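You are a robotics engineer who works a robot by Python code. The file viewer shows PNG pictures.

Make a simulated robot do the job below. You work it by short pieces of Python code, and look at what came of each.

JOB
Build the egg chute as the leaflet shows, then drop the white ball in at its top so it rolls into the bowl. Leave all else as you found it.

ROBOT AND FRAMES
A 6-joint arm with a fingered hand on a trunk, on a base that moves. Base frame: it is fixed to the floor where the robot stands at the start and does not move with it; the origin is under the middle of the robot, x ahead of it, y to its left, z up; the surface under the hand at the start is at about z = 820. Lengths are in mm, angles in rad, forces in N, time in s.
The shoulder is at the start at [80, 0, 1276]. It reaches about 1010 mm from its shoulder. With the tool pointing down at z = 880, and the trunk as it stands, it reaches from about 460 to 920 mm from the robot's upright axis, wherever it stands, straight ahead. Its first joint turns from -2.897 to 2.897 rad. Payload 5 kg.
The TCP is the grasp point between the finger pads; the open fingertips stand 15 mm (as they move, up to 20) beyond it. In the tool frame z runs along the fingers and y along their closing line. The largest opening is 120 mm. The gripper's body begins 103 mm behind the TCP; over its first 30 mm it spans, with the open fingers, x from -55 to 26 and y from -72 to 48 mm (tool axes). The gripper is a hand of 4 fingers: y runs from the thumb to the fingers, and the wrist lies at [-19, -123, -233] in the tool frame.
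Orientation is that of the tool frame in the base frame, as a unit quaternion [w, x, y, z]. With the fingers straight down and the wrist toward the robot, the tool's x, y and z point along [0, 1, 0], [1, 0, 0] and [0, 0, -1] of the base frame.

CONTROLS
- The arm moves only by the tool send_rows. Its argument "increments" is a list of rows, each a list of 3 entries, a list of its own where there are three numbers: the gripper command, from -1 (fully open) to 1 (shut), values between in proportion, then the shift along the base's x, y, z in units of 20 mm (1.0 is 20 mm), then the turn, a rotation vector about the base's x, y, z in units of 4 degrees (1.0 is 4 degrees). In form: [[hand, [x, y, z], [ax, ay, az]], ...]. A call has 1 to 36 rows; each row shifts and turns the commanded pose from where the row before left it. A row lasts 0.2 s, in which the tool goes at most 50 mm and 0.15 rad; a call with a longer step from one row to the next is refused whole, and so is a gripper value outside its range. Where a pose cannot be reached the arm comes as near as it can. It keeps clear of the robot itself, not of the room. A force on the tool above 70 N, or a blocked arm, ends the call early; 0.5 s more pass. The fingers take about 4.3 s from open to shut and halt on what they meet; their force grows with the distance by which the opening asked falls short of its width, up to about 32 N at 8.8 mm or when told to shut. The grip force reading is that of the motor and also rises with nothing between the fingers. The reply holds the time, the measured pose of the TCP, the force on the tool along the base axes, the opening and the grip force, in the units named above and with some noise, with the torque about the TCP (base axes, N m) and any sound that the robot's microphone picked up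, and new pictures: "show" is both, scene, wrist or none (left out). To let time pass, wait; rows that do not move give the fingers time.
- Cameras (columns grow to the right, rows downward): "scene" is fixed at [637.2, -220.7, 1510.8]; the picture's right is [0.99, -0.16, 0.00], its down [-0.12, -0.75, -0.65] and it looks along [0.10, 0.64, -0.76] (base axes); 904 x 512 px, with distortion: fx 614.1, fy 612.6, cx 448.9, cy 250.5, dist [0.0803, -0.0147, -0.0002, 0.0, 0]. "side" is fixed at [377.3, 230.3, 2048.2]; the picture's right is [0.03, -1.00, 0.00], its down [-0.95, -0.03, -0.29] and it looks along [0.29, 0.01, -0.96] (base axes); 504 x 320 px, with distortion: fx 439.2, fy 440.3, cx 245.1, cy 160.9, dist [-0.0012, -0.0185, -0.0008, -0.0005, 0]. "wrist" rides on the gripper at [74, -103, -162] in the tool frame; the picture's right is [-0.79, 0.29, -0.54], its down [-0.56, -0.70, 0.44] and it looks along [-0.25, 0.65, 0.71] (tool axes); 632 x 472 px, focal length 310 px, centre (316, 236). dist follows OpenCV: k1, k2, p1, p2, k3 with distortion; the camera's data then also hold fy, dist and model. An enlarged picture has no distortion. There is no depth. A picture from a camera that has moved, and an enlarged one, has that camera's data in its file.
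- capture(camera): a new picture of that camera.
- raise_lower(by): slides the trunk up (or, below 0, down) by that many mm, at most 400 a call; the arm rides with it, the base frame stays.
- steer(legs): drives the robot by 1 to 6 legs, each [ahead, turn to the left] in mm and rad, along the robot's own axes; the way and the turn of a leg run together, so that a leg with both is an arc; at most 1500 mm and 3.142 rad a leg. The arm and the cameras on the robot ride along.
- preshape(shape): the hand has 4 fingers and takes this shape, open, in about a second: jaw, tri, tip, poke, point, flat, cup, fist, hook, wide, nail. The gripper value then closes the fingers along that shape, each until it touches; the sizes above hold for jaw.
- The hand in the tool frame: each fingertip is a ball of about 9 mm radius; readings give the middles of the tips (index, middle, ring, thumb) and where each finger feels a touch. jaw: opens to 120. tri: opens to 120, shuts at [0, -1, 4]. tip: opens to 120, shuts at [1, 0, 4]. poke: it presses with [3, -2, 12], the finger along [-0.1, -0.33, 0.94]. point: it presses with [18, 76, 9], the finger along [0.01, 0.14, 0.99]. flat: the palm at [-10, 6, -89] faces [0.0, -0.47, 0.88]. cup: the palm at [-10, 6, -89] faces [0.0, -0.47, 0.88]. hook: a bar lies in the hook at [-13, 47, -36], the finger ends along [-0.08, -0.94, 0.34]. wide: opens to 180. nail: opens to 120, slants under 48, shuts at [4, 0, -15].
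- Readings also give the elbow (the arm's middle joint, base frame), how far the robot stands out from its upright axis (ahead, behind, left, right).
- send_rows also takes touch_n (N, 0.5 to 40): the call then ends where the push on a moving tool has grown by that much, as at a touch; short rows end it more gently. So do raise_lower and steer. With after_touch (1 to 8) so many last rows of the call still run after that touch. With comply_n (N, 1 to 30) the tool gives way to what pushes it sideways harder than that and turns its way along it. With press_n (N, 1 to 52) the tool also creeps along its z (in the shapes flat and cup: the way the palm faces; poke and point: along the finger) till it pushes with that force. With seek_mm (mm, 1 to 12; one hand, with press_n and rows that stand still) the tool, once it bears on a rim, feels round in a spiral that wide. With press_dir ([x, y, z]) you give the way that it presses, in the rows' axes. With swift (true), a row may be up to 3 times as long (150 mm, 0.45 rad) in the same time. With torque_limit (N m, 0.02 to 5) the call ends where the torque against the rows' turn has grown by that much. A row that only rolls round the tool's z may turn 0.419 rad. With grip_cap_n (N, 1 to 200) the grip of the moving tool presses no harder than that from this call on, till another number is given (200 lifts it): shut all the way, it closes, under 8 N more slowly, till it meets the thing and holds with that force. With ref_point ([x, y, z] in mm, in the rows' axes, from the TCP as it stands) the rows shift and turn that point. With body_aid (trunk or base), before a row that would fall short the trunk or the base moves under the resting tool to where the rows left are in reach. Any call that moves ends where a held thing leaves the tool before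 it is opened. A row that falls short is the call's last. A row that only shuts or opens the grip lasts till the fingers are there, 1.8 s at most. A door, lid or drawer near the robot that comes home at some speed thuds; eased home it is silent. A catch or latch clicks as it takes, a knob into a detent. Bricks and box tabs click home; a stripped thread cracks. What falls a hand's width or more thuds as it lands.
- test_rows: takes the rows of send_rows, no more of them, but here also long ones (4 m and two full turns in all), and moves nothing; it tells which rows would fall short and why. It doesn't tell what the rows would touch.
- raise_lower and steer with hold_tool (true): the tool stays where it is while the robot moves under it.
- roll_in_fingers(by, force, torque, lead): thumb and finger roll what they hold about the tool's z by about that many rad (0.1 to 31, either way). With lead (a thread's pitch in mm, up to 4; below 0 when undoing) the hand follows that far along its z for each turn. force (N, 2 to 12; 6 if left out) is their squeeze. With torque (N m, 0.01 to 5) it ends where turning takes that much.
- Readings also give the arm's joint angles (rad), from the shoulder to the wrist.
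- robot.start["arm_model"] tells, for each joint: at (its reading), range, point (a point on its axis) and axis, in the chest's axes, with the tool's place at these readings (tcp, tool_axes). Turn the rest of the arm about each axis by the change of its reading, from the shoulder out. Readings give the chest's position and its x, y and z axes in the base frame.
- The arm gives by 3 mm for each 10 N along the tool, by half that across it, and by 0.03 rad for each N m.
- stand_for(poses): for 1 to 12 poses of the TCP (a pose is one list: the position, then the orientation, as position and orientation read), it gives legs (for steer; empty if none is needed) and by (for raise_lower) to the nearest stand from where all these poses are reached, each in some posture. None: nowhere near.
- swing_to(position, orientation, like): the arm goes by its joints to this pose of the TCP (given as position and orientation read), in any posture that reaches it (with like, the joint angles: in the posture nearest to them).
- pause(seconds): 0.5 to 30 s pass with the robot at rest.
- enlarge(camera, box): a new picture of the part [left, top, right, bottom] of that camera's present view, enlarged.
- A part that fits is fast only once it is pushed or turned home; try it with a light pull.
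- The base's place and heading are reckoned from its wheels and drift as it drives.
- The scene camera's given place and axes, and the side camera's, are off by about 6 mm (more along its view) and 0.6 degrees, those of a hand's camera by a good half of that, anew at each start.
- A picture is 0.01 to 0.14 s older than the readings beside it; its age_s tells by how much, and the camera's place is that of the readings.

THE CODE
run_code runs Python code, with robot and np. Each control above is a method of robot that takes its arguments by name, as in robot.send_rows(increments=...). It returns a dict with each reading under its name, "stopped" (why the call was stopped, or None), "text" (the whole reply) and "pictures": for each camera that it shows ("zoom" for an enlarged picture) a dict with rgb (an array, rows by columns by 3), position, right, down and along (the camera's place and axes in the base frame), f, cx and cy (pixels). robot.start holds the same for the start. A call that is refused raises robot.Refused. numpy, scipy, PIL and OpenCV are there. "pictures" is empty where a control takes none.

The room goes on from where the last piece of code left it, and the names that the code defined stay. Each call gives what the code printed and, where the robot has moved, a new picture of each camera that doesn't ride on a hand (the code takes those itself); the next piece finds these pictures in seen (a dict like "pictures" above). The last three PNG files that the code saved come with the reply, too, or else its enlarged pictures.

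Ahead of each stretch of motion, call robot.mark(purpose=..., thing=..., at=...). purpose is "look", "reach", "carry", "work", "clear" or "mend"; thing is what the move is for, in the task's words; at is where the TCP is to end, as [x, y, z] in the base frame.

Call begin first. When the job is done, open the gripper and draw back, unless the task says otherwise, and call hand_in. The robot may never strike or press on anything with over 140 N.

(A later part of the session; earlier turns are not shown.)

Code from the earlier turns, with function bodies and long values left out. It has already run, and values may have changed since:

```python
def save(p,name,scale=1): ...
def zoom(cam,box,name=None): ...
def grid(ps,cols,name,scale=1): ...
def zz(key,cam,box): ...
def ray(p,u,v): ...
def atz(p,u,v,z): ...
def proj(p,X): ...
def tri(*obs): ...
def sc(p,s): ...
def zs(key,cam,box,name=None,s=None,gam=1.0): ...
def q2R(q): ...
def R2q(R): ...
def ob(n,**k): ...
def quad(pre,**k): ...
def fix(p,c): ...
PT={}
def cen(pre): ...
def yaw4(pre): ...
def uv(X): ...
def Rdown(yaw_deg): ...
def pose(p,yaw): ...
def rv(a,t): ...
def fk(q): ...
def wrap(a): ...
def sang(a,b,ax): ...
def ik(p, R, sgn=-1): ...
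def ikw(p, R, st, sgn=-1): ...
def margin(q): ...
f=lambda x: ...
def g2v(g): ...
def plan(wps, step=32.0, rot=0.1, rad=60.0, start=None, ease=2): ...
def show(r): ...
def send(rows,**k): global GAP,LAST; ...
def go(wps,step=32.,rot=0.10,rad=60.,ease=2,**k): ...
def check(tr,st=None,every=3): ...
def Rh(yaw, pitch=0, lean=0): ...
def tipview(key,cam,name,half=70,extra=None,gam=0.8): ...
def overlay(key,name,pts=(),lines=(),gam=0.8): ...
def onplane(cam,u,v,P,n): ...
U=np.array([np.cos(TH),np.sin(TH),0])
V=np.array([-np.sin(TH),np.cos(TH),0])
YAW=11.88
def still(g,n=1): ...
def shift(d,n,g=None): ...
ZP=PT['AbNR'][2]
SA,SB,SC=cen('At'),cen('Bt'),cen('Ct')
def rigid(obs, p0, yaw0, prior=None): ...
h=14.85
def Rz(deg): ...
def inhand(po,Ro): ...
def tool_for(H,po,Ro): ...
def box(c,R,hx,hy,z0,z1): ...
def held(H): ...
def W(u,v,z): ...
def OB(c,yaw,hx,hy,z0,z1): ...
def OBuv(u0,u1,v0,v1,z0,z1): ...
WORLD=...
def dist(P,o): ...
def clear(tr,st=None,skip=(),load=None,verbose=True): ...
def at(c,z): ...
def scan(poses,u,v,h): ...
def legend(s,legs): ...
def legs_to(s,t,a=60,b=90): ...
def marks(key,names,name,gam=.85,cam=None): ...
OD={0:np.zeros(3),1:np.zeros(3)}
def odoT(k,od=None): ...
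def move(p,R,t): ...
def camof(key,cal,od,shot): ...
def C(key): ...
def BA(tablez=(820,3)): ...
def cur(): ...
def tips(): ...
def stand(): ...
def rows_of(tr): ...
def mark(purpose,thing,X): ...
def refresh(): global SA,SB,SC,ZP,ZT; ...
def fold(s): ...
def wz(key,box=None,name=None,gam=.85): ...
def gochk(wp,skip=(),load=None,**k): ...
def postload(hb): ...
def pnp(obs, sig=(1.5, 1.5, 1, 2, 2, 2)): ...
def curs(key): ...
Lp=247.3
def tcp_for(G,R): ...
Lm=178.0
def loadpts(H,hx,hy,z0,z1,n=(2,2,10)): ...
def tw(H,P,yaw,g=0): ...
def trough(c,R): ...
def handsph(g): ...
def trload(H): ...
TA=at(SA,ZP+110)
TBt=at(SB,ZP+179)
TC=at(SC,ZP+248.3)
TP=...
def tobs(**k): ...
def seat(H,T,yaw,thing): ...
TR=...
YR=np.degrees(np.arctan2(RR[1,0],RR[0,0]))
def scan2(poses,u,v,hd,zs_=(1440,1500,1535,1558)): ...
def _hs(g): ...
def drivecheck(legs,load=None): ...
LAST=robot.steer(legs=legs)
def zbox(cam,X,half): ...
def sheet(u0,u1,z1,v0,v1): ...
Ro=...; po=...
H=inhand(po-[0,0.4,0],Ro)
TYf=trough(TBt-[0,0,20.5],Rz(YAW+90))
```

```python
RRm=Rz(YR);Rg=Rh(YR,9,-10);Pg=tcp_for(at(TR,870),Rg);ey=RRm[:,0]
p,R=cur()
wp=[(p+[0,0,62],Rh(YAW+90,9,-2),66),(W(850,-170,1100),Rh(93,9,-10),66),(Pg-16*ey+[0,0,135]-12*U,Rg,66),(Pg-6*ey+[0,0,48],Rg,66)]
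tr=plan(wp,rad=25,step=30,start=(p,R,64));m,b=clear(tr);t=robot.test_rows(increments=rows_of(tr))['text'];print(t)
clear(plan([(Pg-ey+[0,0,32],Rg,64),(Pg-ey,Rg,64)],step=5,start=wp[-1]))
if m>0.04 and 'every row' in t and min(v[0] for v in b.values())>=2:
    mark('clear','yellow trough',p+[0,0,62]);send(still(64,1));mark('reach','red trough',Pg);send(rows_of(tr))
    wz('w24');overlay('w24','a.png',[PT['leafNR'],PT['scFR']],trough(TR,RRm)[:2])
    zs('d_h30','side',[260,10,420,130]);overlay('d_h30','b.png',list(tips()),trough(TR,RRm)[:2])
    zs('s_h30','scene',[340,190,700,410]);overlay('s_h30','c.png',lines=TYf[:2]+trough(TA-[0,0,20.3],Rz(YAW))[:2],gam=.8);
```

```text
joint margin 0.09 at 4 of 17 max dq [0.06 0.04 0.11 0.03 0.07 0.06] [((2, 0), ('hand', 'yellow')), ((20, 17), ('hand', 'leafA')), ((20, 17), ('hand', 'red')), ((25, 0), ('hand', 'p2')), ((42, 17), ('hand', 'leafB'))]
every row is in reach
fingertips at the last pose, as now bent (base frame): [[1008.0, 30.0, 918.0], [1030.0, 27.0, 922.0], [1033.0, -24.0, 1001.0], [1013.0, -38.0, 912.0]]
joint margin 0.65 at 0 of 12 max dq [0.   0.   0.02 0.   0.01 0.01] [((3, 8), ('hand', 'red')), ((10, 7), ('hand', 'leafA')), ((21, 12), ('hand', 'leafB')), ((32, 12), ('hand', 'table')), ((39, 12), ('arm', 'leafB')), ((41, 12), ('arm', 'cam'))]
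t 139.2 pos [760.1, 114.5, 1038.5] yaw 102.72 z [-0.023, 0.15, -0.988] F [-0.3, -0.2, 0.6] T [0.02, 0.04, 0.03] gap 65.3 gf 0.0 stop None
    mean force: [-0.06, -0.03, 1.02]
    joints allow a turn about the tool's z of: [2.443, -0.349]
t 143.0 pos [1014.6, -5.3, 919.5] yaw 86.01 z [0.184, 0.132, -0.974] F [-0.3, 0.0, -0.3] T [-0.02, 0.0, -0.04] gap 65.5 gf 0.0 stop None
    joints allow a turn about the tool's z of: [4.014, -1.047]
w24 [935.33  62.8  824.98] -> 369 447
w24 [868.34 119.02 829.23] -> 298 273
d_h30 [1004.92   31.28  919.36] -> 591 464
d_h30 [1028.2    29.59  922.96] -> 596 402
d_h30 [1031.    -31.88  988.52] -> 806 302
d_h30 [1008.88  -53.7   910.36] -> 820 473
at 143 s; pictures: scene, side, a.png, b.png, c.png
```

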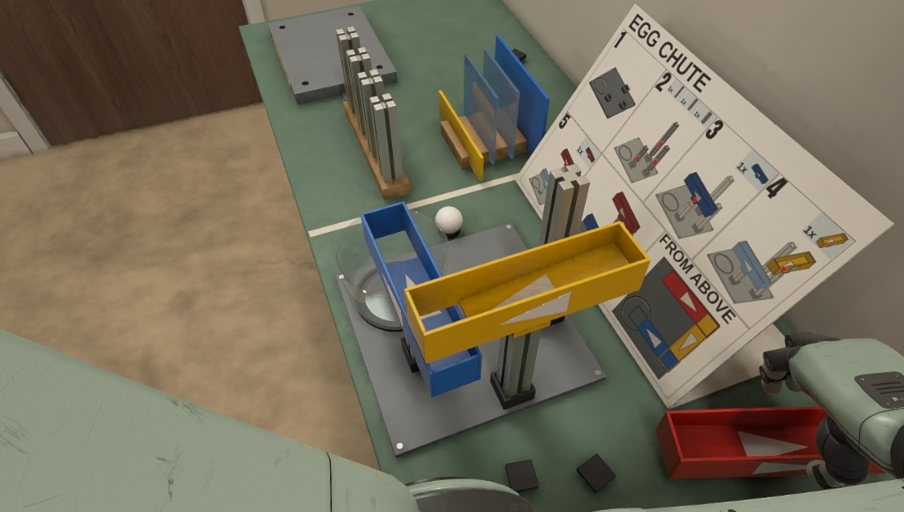

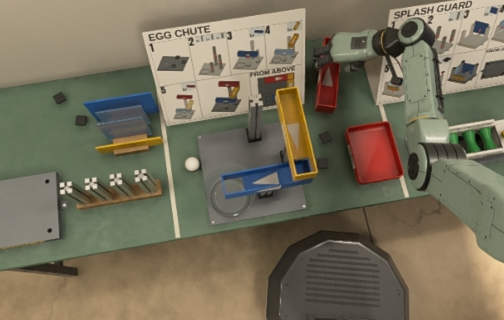

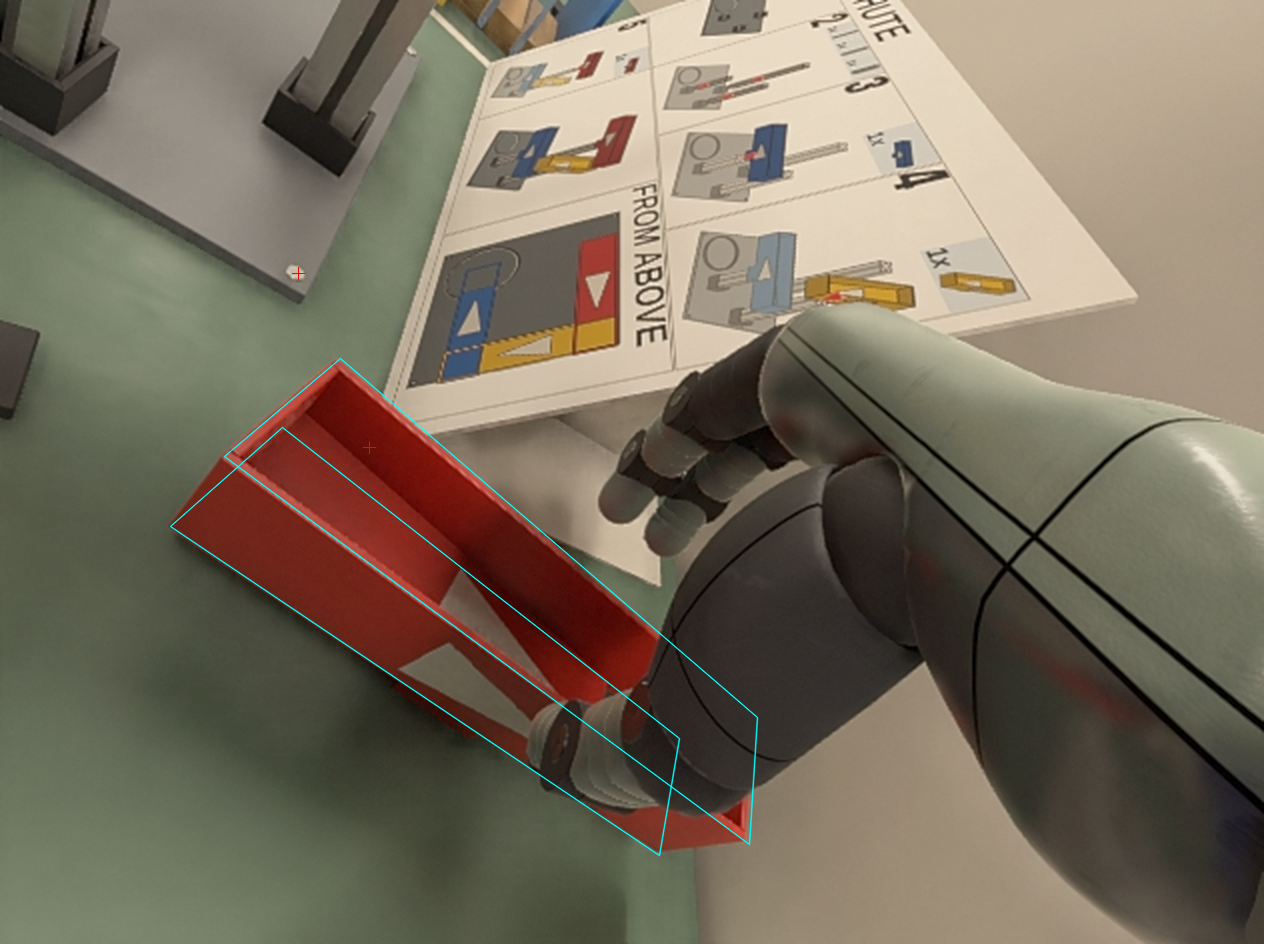

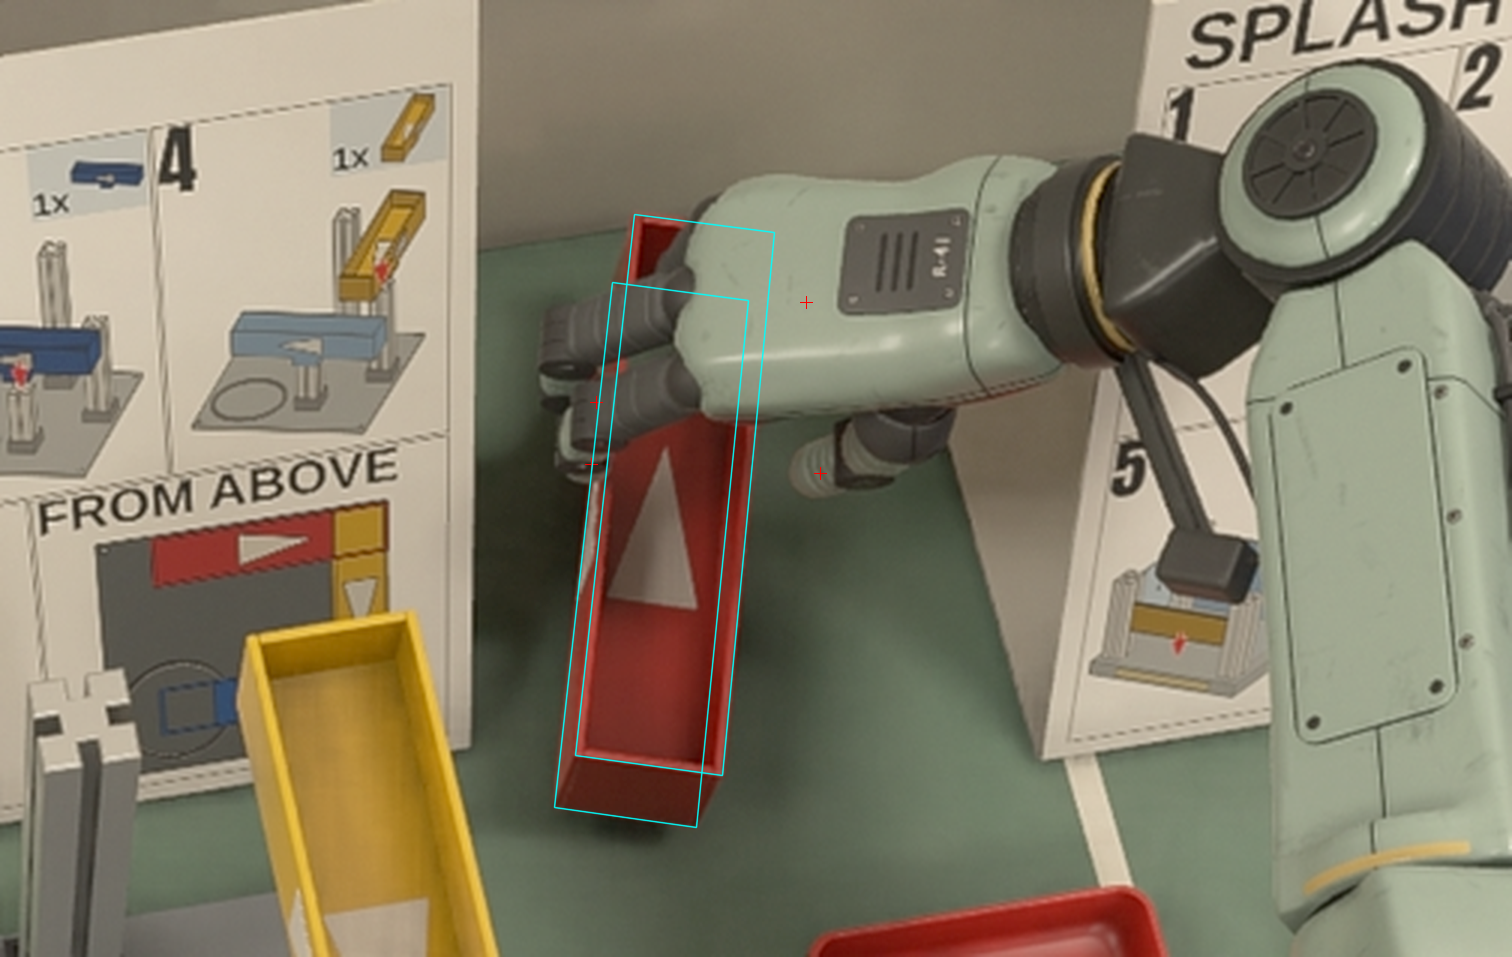

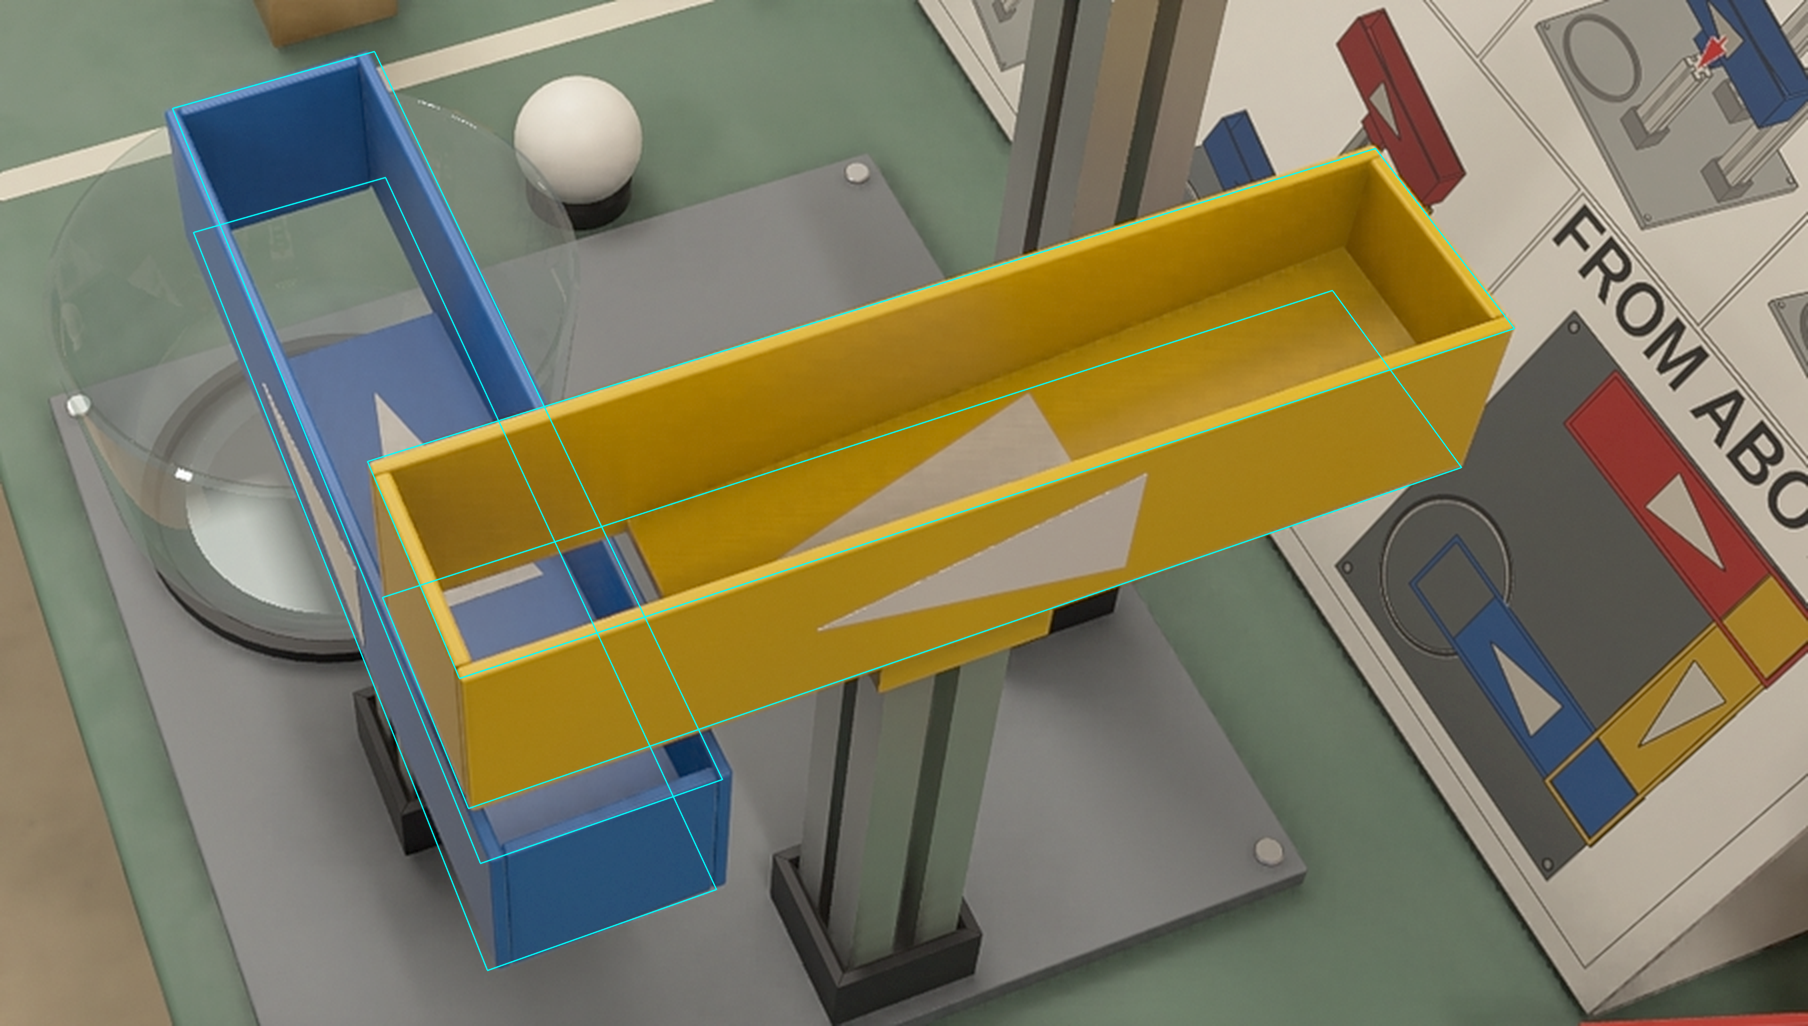

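```python
pnp([('w24',TR+RRm@TP['tFL'],(339,360)),('w24',TR+RRm@TP['tNL'],(222,458)),('w24',TR+RRm@TP['bNL'],(169,526)),('w24',TR+RRm@TP['tNR'],(749,841)),('w24','scFR',(296,272)),('w24','CbNR',(262,122)),('w24','lfr',(1029,299))])
e=curs('w24')[0]-cur()[0];print('reading error',e);off=.7*e
r_=gochk([(Pg-.5*ey+[0,0,32]-off,Rg,65),(Pg-.5*ey-off,Rg,65)],step=5,rad=4,ease=0,skip=['red'],touch_n=3)
d=RRm.T@(cur()[0]-Pg);print(d)
if r_ and not LAST['stopped'] and np.abs(d).max()<4:
    send(shift(-0.4*RRm@d,1,60)+still(0,2));H=inhand(TR,RRm);print(H)
wz('w25');overlay('w25','a.png',[PT['scFR']],trough(TR,RRm)[:2]);
```

```text
shot w24 [-0.31 -0.31  0.72  0.88 -1.1  -2.73] res [-0.8 -1.3  0.5 -1.  -0.1  0.5 -2.3  0.6  0.3  1.   0.5  2.   2.1 -0.8]
reading error [ 0.14 -0.49  0.93]
joint margin 0.65 at 0 of 10 max dq [0.   0.01 0.02 0.   0.01 0.01] [((9, 5), ('hand', 'leafA')), ((21, 10), ('hand', 'leafB')), ((32, 10), ('hand', 'table')), ((39, 10), ('arm', 'leafB')), ((41, 10), ('arm', 'cam'))]
t 145.4 pos [1016.2, -0.3, 874.7] yaw 85.36 z [0.186, 0.138, -0.973] F [-0.1, 0.0, -0.5] T [-0.01, -0.01, -0.02] gap 65.5 gf 0.0 stop None
    joints allow a turn about the tool's z of: [3.491, -0.524]
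[-0.81 -0.29  1.02]
t 147.6 pos [1016.0, -0.9, 874.1] yaw 85.35 z [0.184, 0.138, -0.973] F [0.0, -0.2, 0.2] T [-0.05, -0.02, 0.01] gap 44.6 gf 31.9 stop None
    mean force: [-0.34, 0.05, 0.02]
    touch: [[10.6, 26.7, 4.6], [-11.1, 27.3, 3.6], -, [0.1, -28.2, 3.3]]
    joints allow a turn about the tool's z of: [3.491, -0.524]
(array([ 9.23, -6.86, 52.46]), array([[ 0.  ,  0.99, -0.17],
       [ 0.99,  0.02,  0.16],
       [ 0.16, -0.17, -0.97]]))
w25 [868.34 119.02 829.23] -> 326 207
at 148 s; pictures: scene, side, a.png
```

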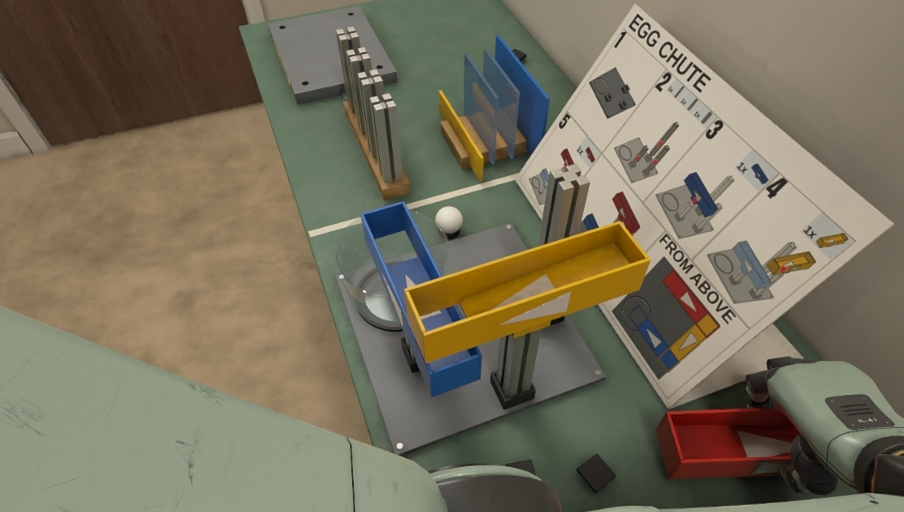

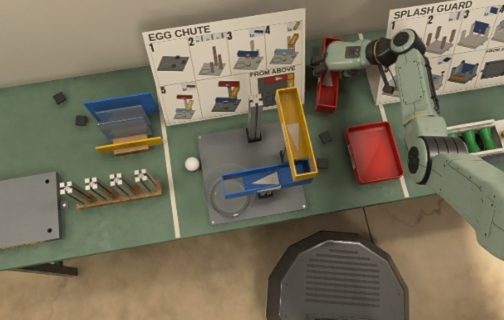

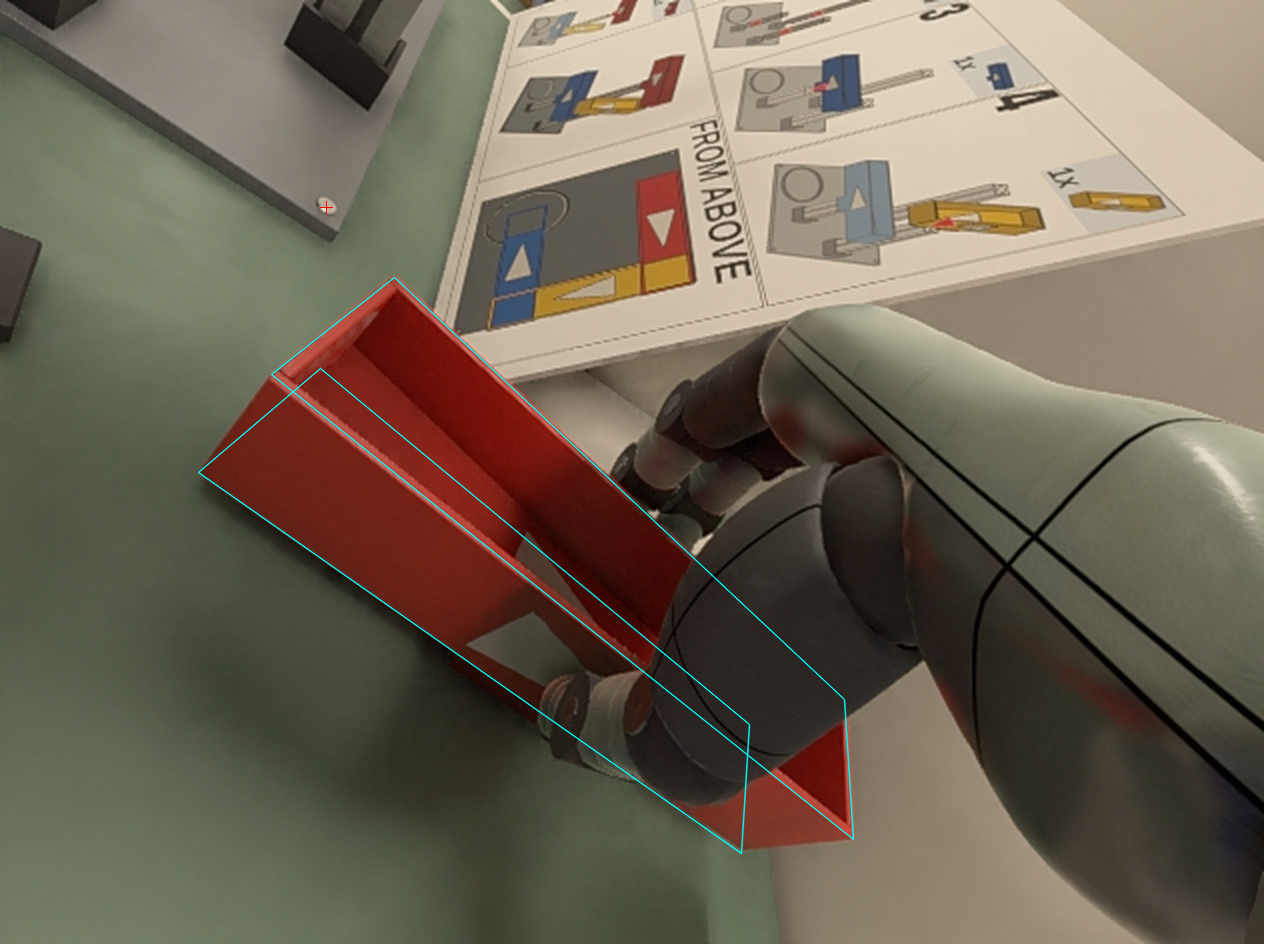

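```python
WORLD.pop('red')
mark('carry','red trough',tool_for(H,TC-[0,0,20],Rz(YAW))[0])
r_=gochk([tw(H,TR+[0,0,70]-10*V,YR),tw(H,W(985,-228,1060),YR-4),tw(H,W(935,-170,1112),YAW+35),tw(H,TC+[0,0,40],YAW),tw(H,TC+[0,0,13],YAW)],skip=['table'],load=trload(H),rad=45,step=30,ease=3)
if r_:
    zs('s_h31','scene',zbox('scene',held(H)[0]+[0,0,40],190));overlay('s_h31','a.png',lines=trough(*held(H))[:2],gam=.8)
    wz('w26');overlay('w26','b.png',[PT[n] for n in('ball','scFL','scFR','CtNL','CtNR','CbNL','r4FR','r4NR','panNR')],trough(*held(H))[:2],gam=.8)
    zs('d_h31','side',zbox('side',held(H)[0]+[0,0,50],85));overlay('d_h31','c.png',lines=trough(*held(H))[:2],gam=.8)
    print(held(H)[0]-TC)
```

```text
joint margin 0.24 at 23 of 25 max dq [0.11 0.04 0.1  0.14 0.07 0.13] [((12, 25), ('load', 'p3')), ((15, 0), ('hand', 'leafA')), ((21, 0), ('hand', 'leafB')), ((35, 0), ('load', 'leafA')), ((35, 0), ('load', 'wall')), ((39, 0), ('arm', 'leafB')), ((40, 0), ('arm', 'cam'))]
t 153.0 pos [825.9, 220.6, 1141.4] yaw 13.86 z [0.19, -0.131, -0.973] F [-0.2, -0.1, -1.6] T [-0.01, -0.03, -0.01] gap 44.3 gf 32.1 stop None
    touch: [[10.8, 27.1, 4.3], [-11.8, 26.5, 2.6], -, [-0.1, -28.0, 4.2]]
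    joints allow a turn about the tool's z of: [0.698, -1.571]
w26 [727.71 388.46 843.93] -> -244 696
w26 [815.03 373.08 829.37] -> 24 597
w26 [868.34 119.02 829.23] -> 410 814
w26 [802.24 230.41 848.8 ] -> 214 788
w26 [810.66 191.21 848.97] -> 278 820
w26 [802.36 229.89 827.72] -> 202 794
w26 [664.32 491.54 983.14] -> -1409 361
w26 [646.57 487.4  983.17] -> -1741 424
w26 [892.95 499.83 955.44] -> 39 223
[ 0.73  1.92 11.56]
at 153 s; pictures: scene, side, a.png, b.png, c.png
```

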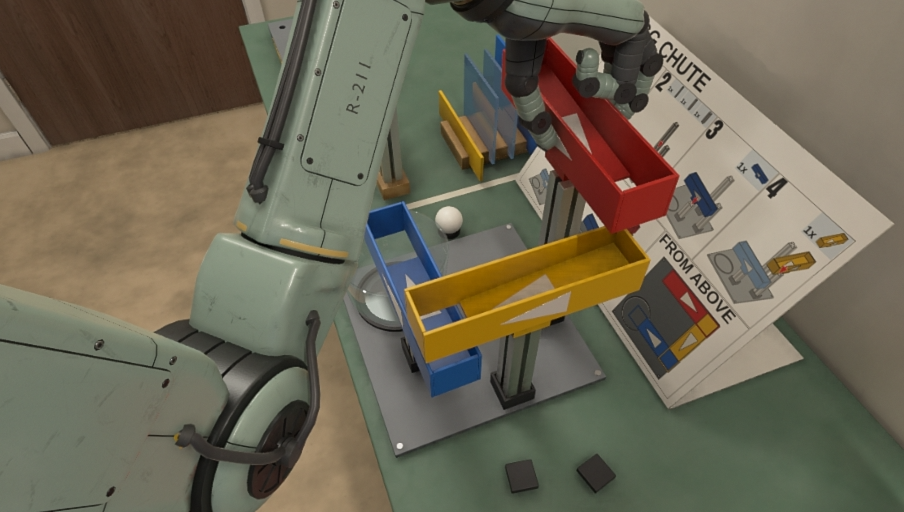

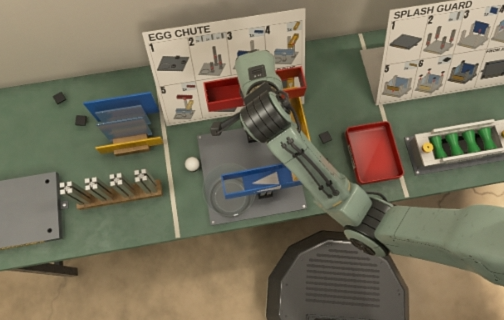

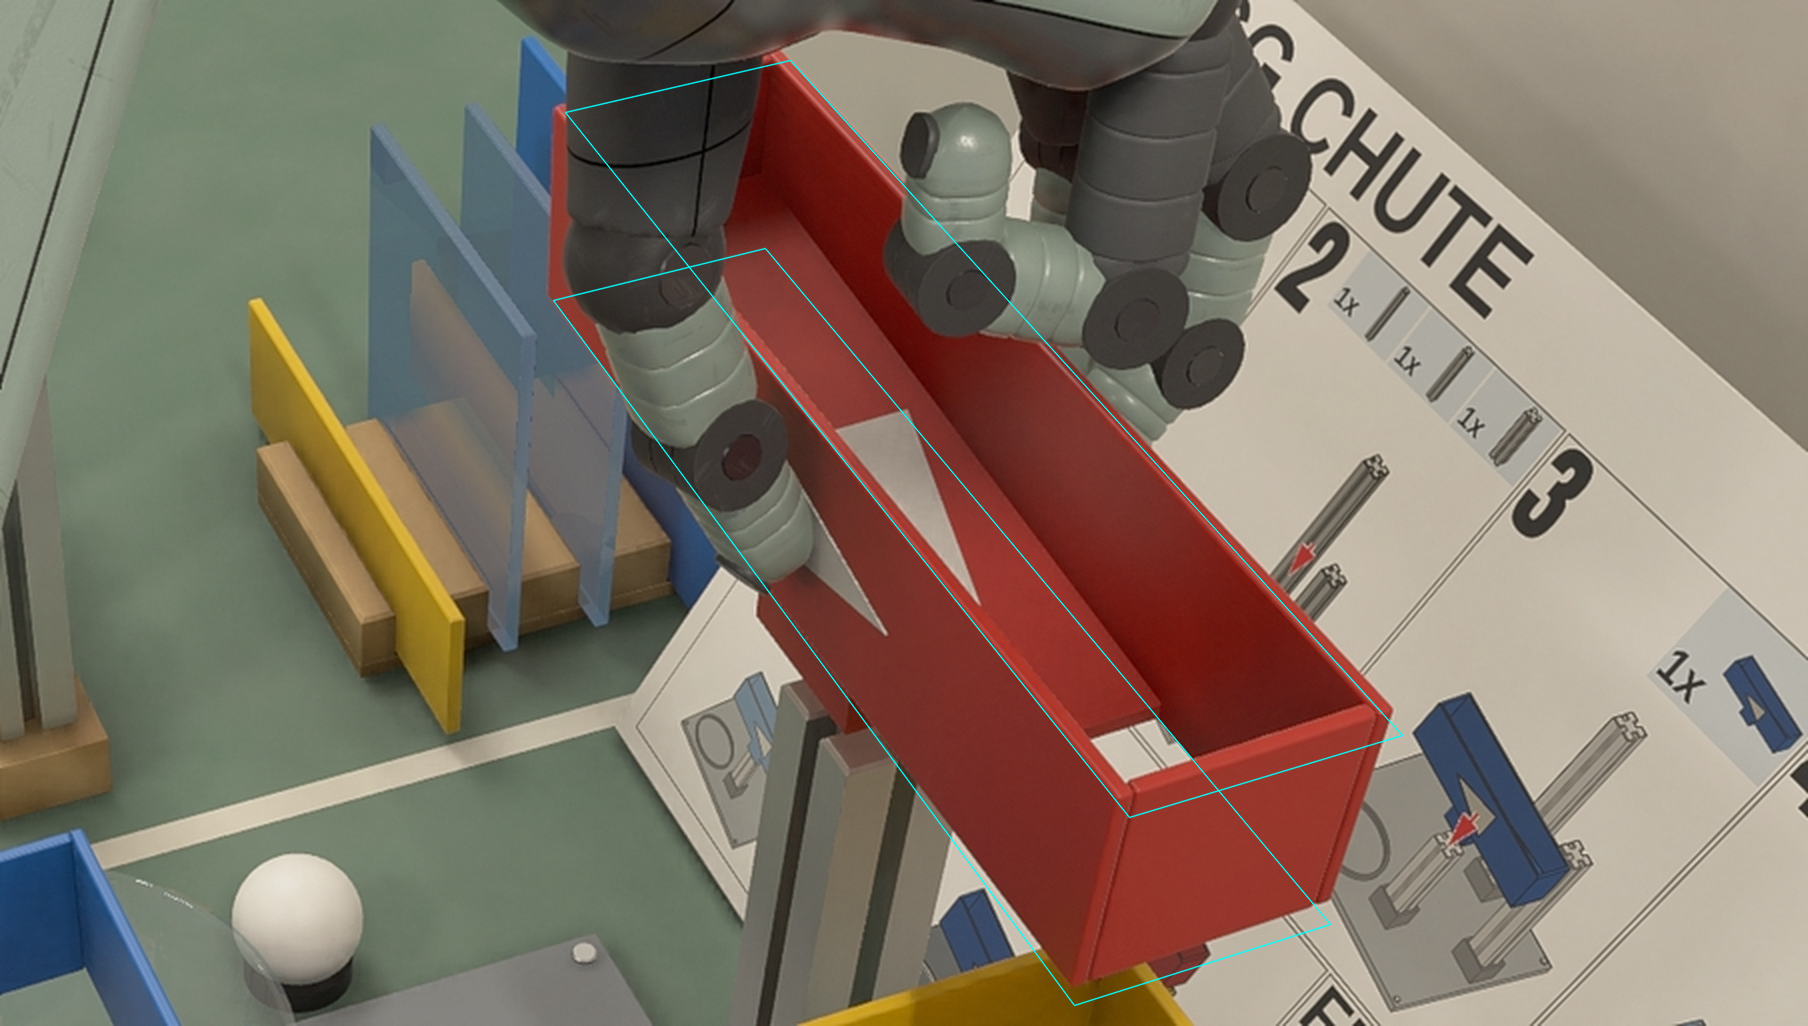

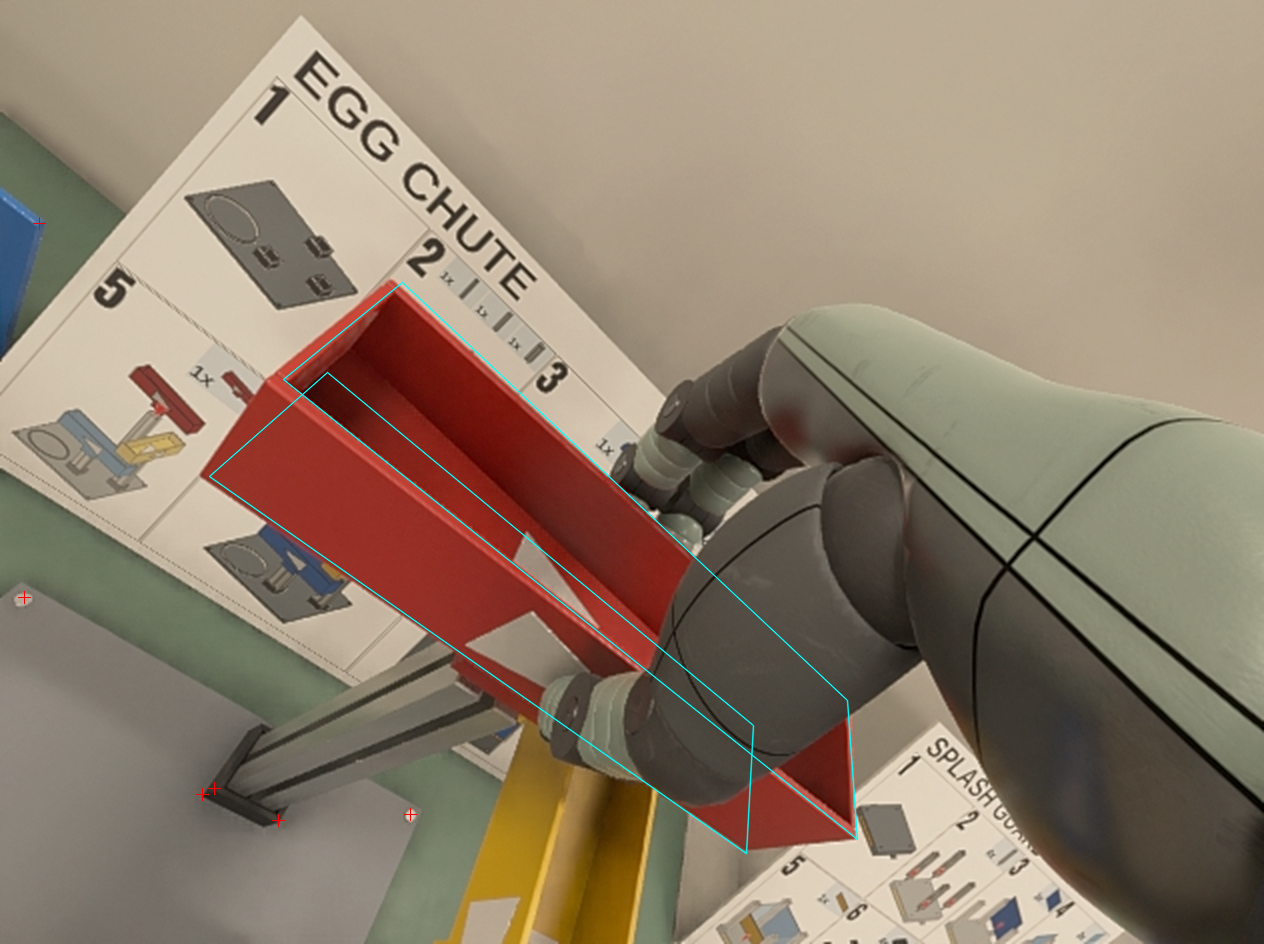

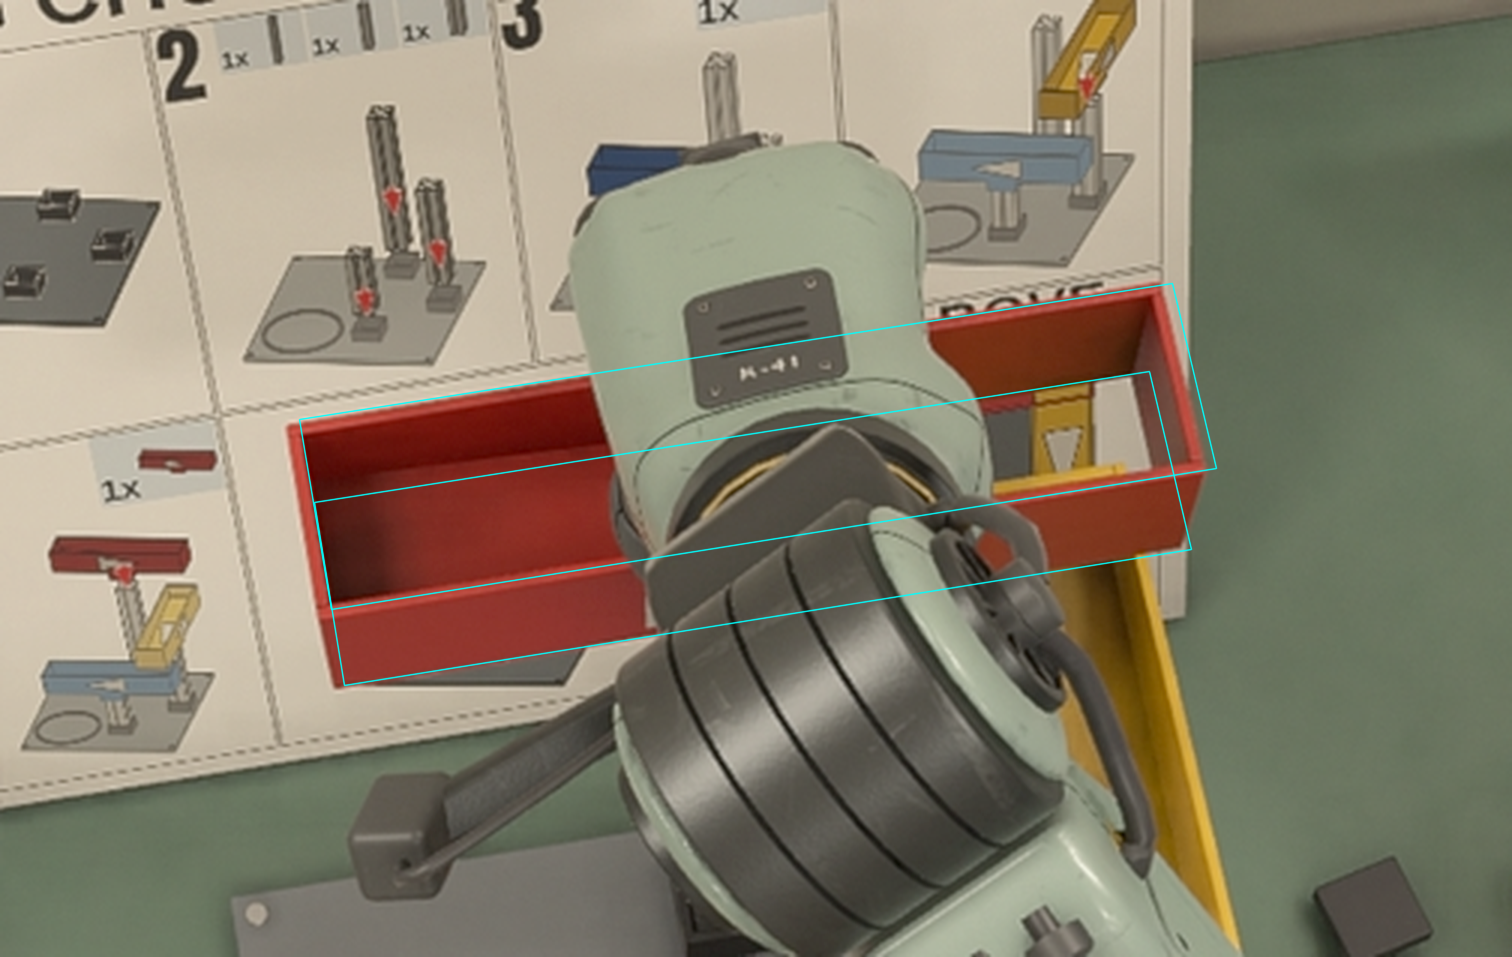

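```python
pnp([('w26','scFL',(23,598.5)),('w26','scFR',(410,815)),('w26','CbNL',(201,794)),('w26','panNR',(39,226))])
po,Ro=rigid(tobs(s_h31=dict(tNR=(1117,799),tFR=(1392,712),bNR=(1072,986),bFR=(1330,901),tNL=(555,107),bNL=(548,296)),d_h31=dict(tFL=(287,424),tNL=(319,615),tFR=(1161,286),tNR=(1206,472),bNL=(335,688),bNR=(1181,547)),w26=dict(tFL=(392,279),tNL=(271,378),bNL=(200,474),tNR=(855,838),bNR=(745,852))),TC,YAW)
overlay('s_h31','a.png',lines=trough(po,Ro)+box(at(SC,ZP),Rz(YAW),h,h,0,Lp)[1:2]);
```

```text
shot w26 [-0.07  0.19  0.82  0.24 -0.64  0.22] res [ 0.5 -0.4 -0.1 -0.   0.6  1.3 -0.3 -1.2]
res px [ 0.4 -0.  -0.2 -0.7 -1.2  2.3 -2.4  1.7 -0.   0.8  0.8 -0.4  1.1 -0.9  1.1  0.7  2.1 -4.5  1.1 -2.   0.3 -1.2  1.8 -0.2 -0.1 -2.3 -4.9 -1.2 -0.6
 -1.5  0.8  0.6 -0.8 -2. ]
pos [ 826.86  218.94 1089.09] d [ 1.04  4.21 12.92] rot mrad [ -5.29 -28.09  -0.7 ] sd [0.25 0.18 0.24 2.19 4.25 1.41]
at 153 s; pictures: a.png
```

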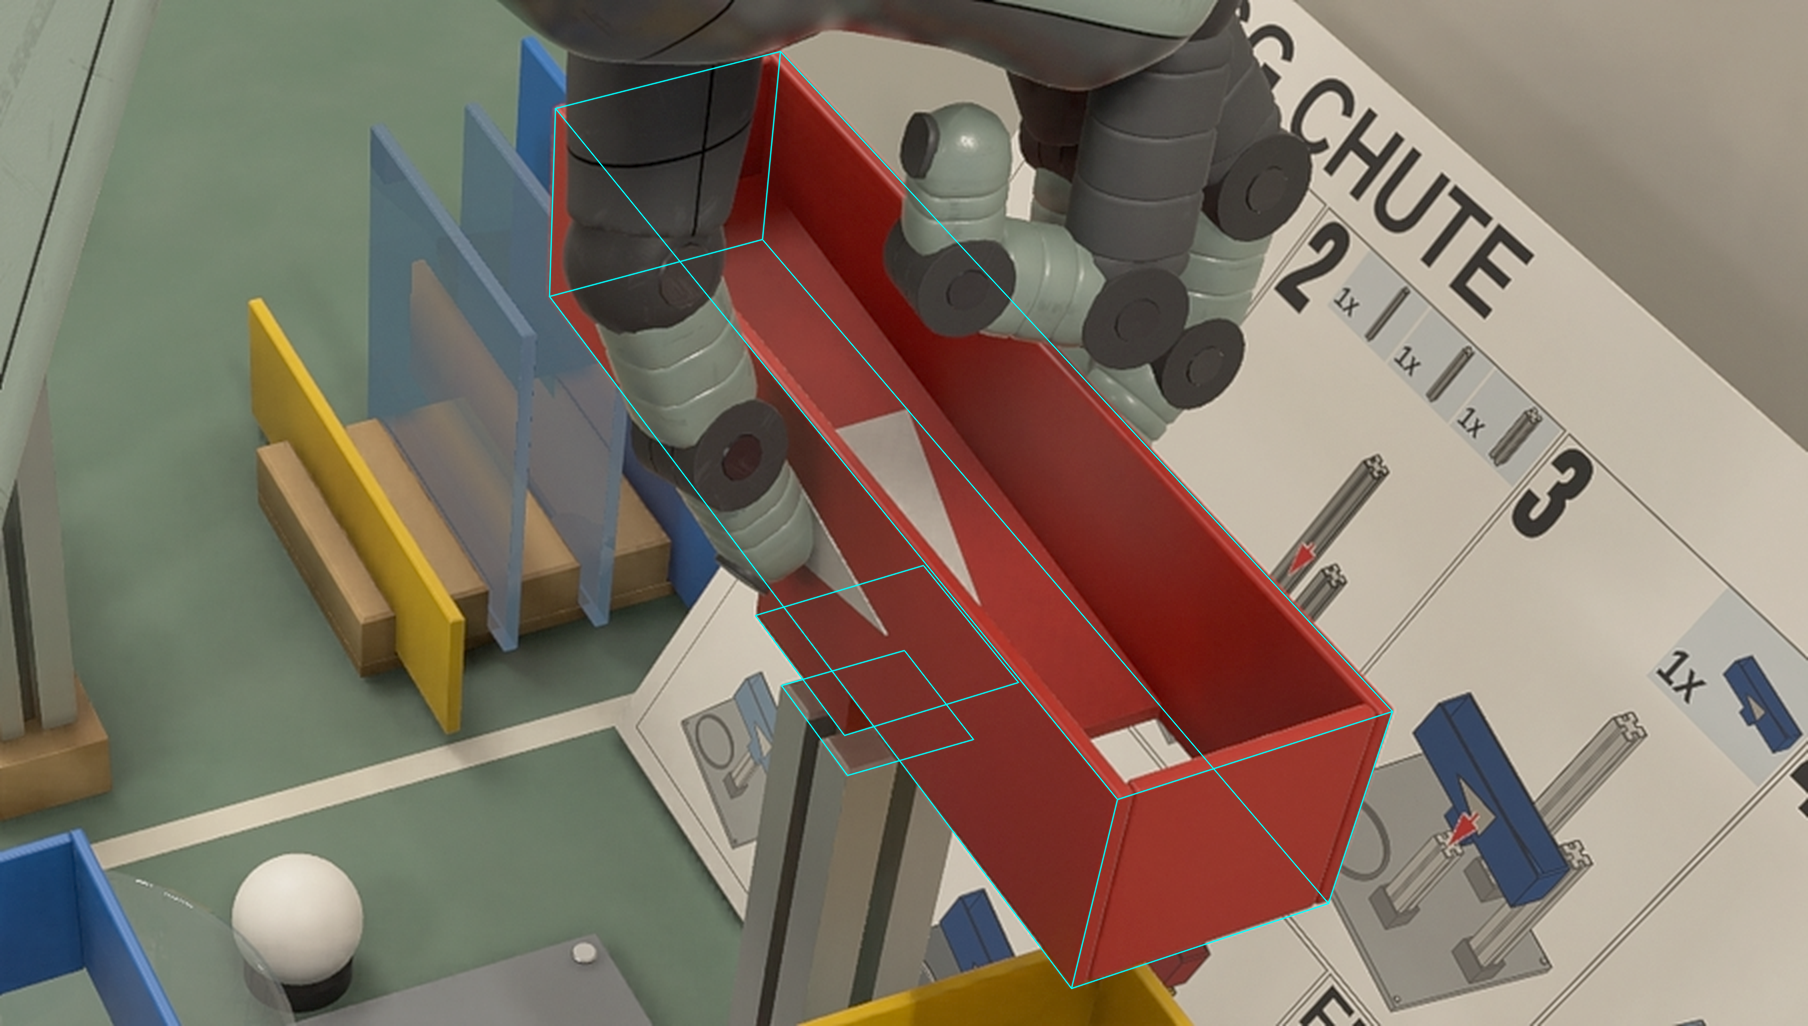

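```python
H=inhand(po,Ro)
seat(H,TC,YAW,'red trough')
TRf=trough(TC-[0,0,20.5],Rz(YAW))
zs('s_h32','scene',zbox('scene',held(H)[0]+[0,0,40],190));overlay('s_h32','a.png',lines=TRf[:2],gam=.8)
zs('d_h32','side',zbox('side',held(H)[0]+[0,0,50],85));overlay('d_h32','c.png',lines=TRf[:2],gam=.8);
```

```text
t 154.7 pos [826.1, 215.9, 1120.1] yaw 13.79 z [0.168, -0.128, -0.978] F [1.1, 0.6, -1.3] T [-0.02, 0.01, -0.02] gap 44.3 gf 31.9 stop None
    touch: [[11.5, 26.5, 3.9], [-11.7, 27.0, 2.5], -, [0.4, -28.0, 4.0]]
    joints allow a turn about the tool's z of: [0.698, -1.745]
[-0.02 -0.32 -8.39]
t 157.3 pos [825.9, 215.7, 1107.1] yaw 13.62 z [0.172, -0.119, -0.978] F [1.1, -0.2, 2.2] T [-0.03, 0.06, 0.01] gap 44.3 gf 31.9 stop stopped in row 9: the force on the tool changed by as much as was asked; the commanded pose now lies on the row's line, as far along as the tool got
    touch: [[11.1, 26.9, 3.6], [-12.1, 27.4, 3.0], -, [-1.3, -27.9, 3.9]]
    joints allow a turn about the tool's z of: [0.873, -1.745]
    stopped in row 9: the force on the tool changed by as much as was asked; the commanded pose now lies on the row's line, as far along as the tool got
[  0.04  -0.04 -21.36]
at 157 s; pictures: scene, side, a.png, c.png
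```

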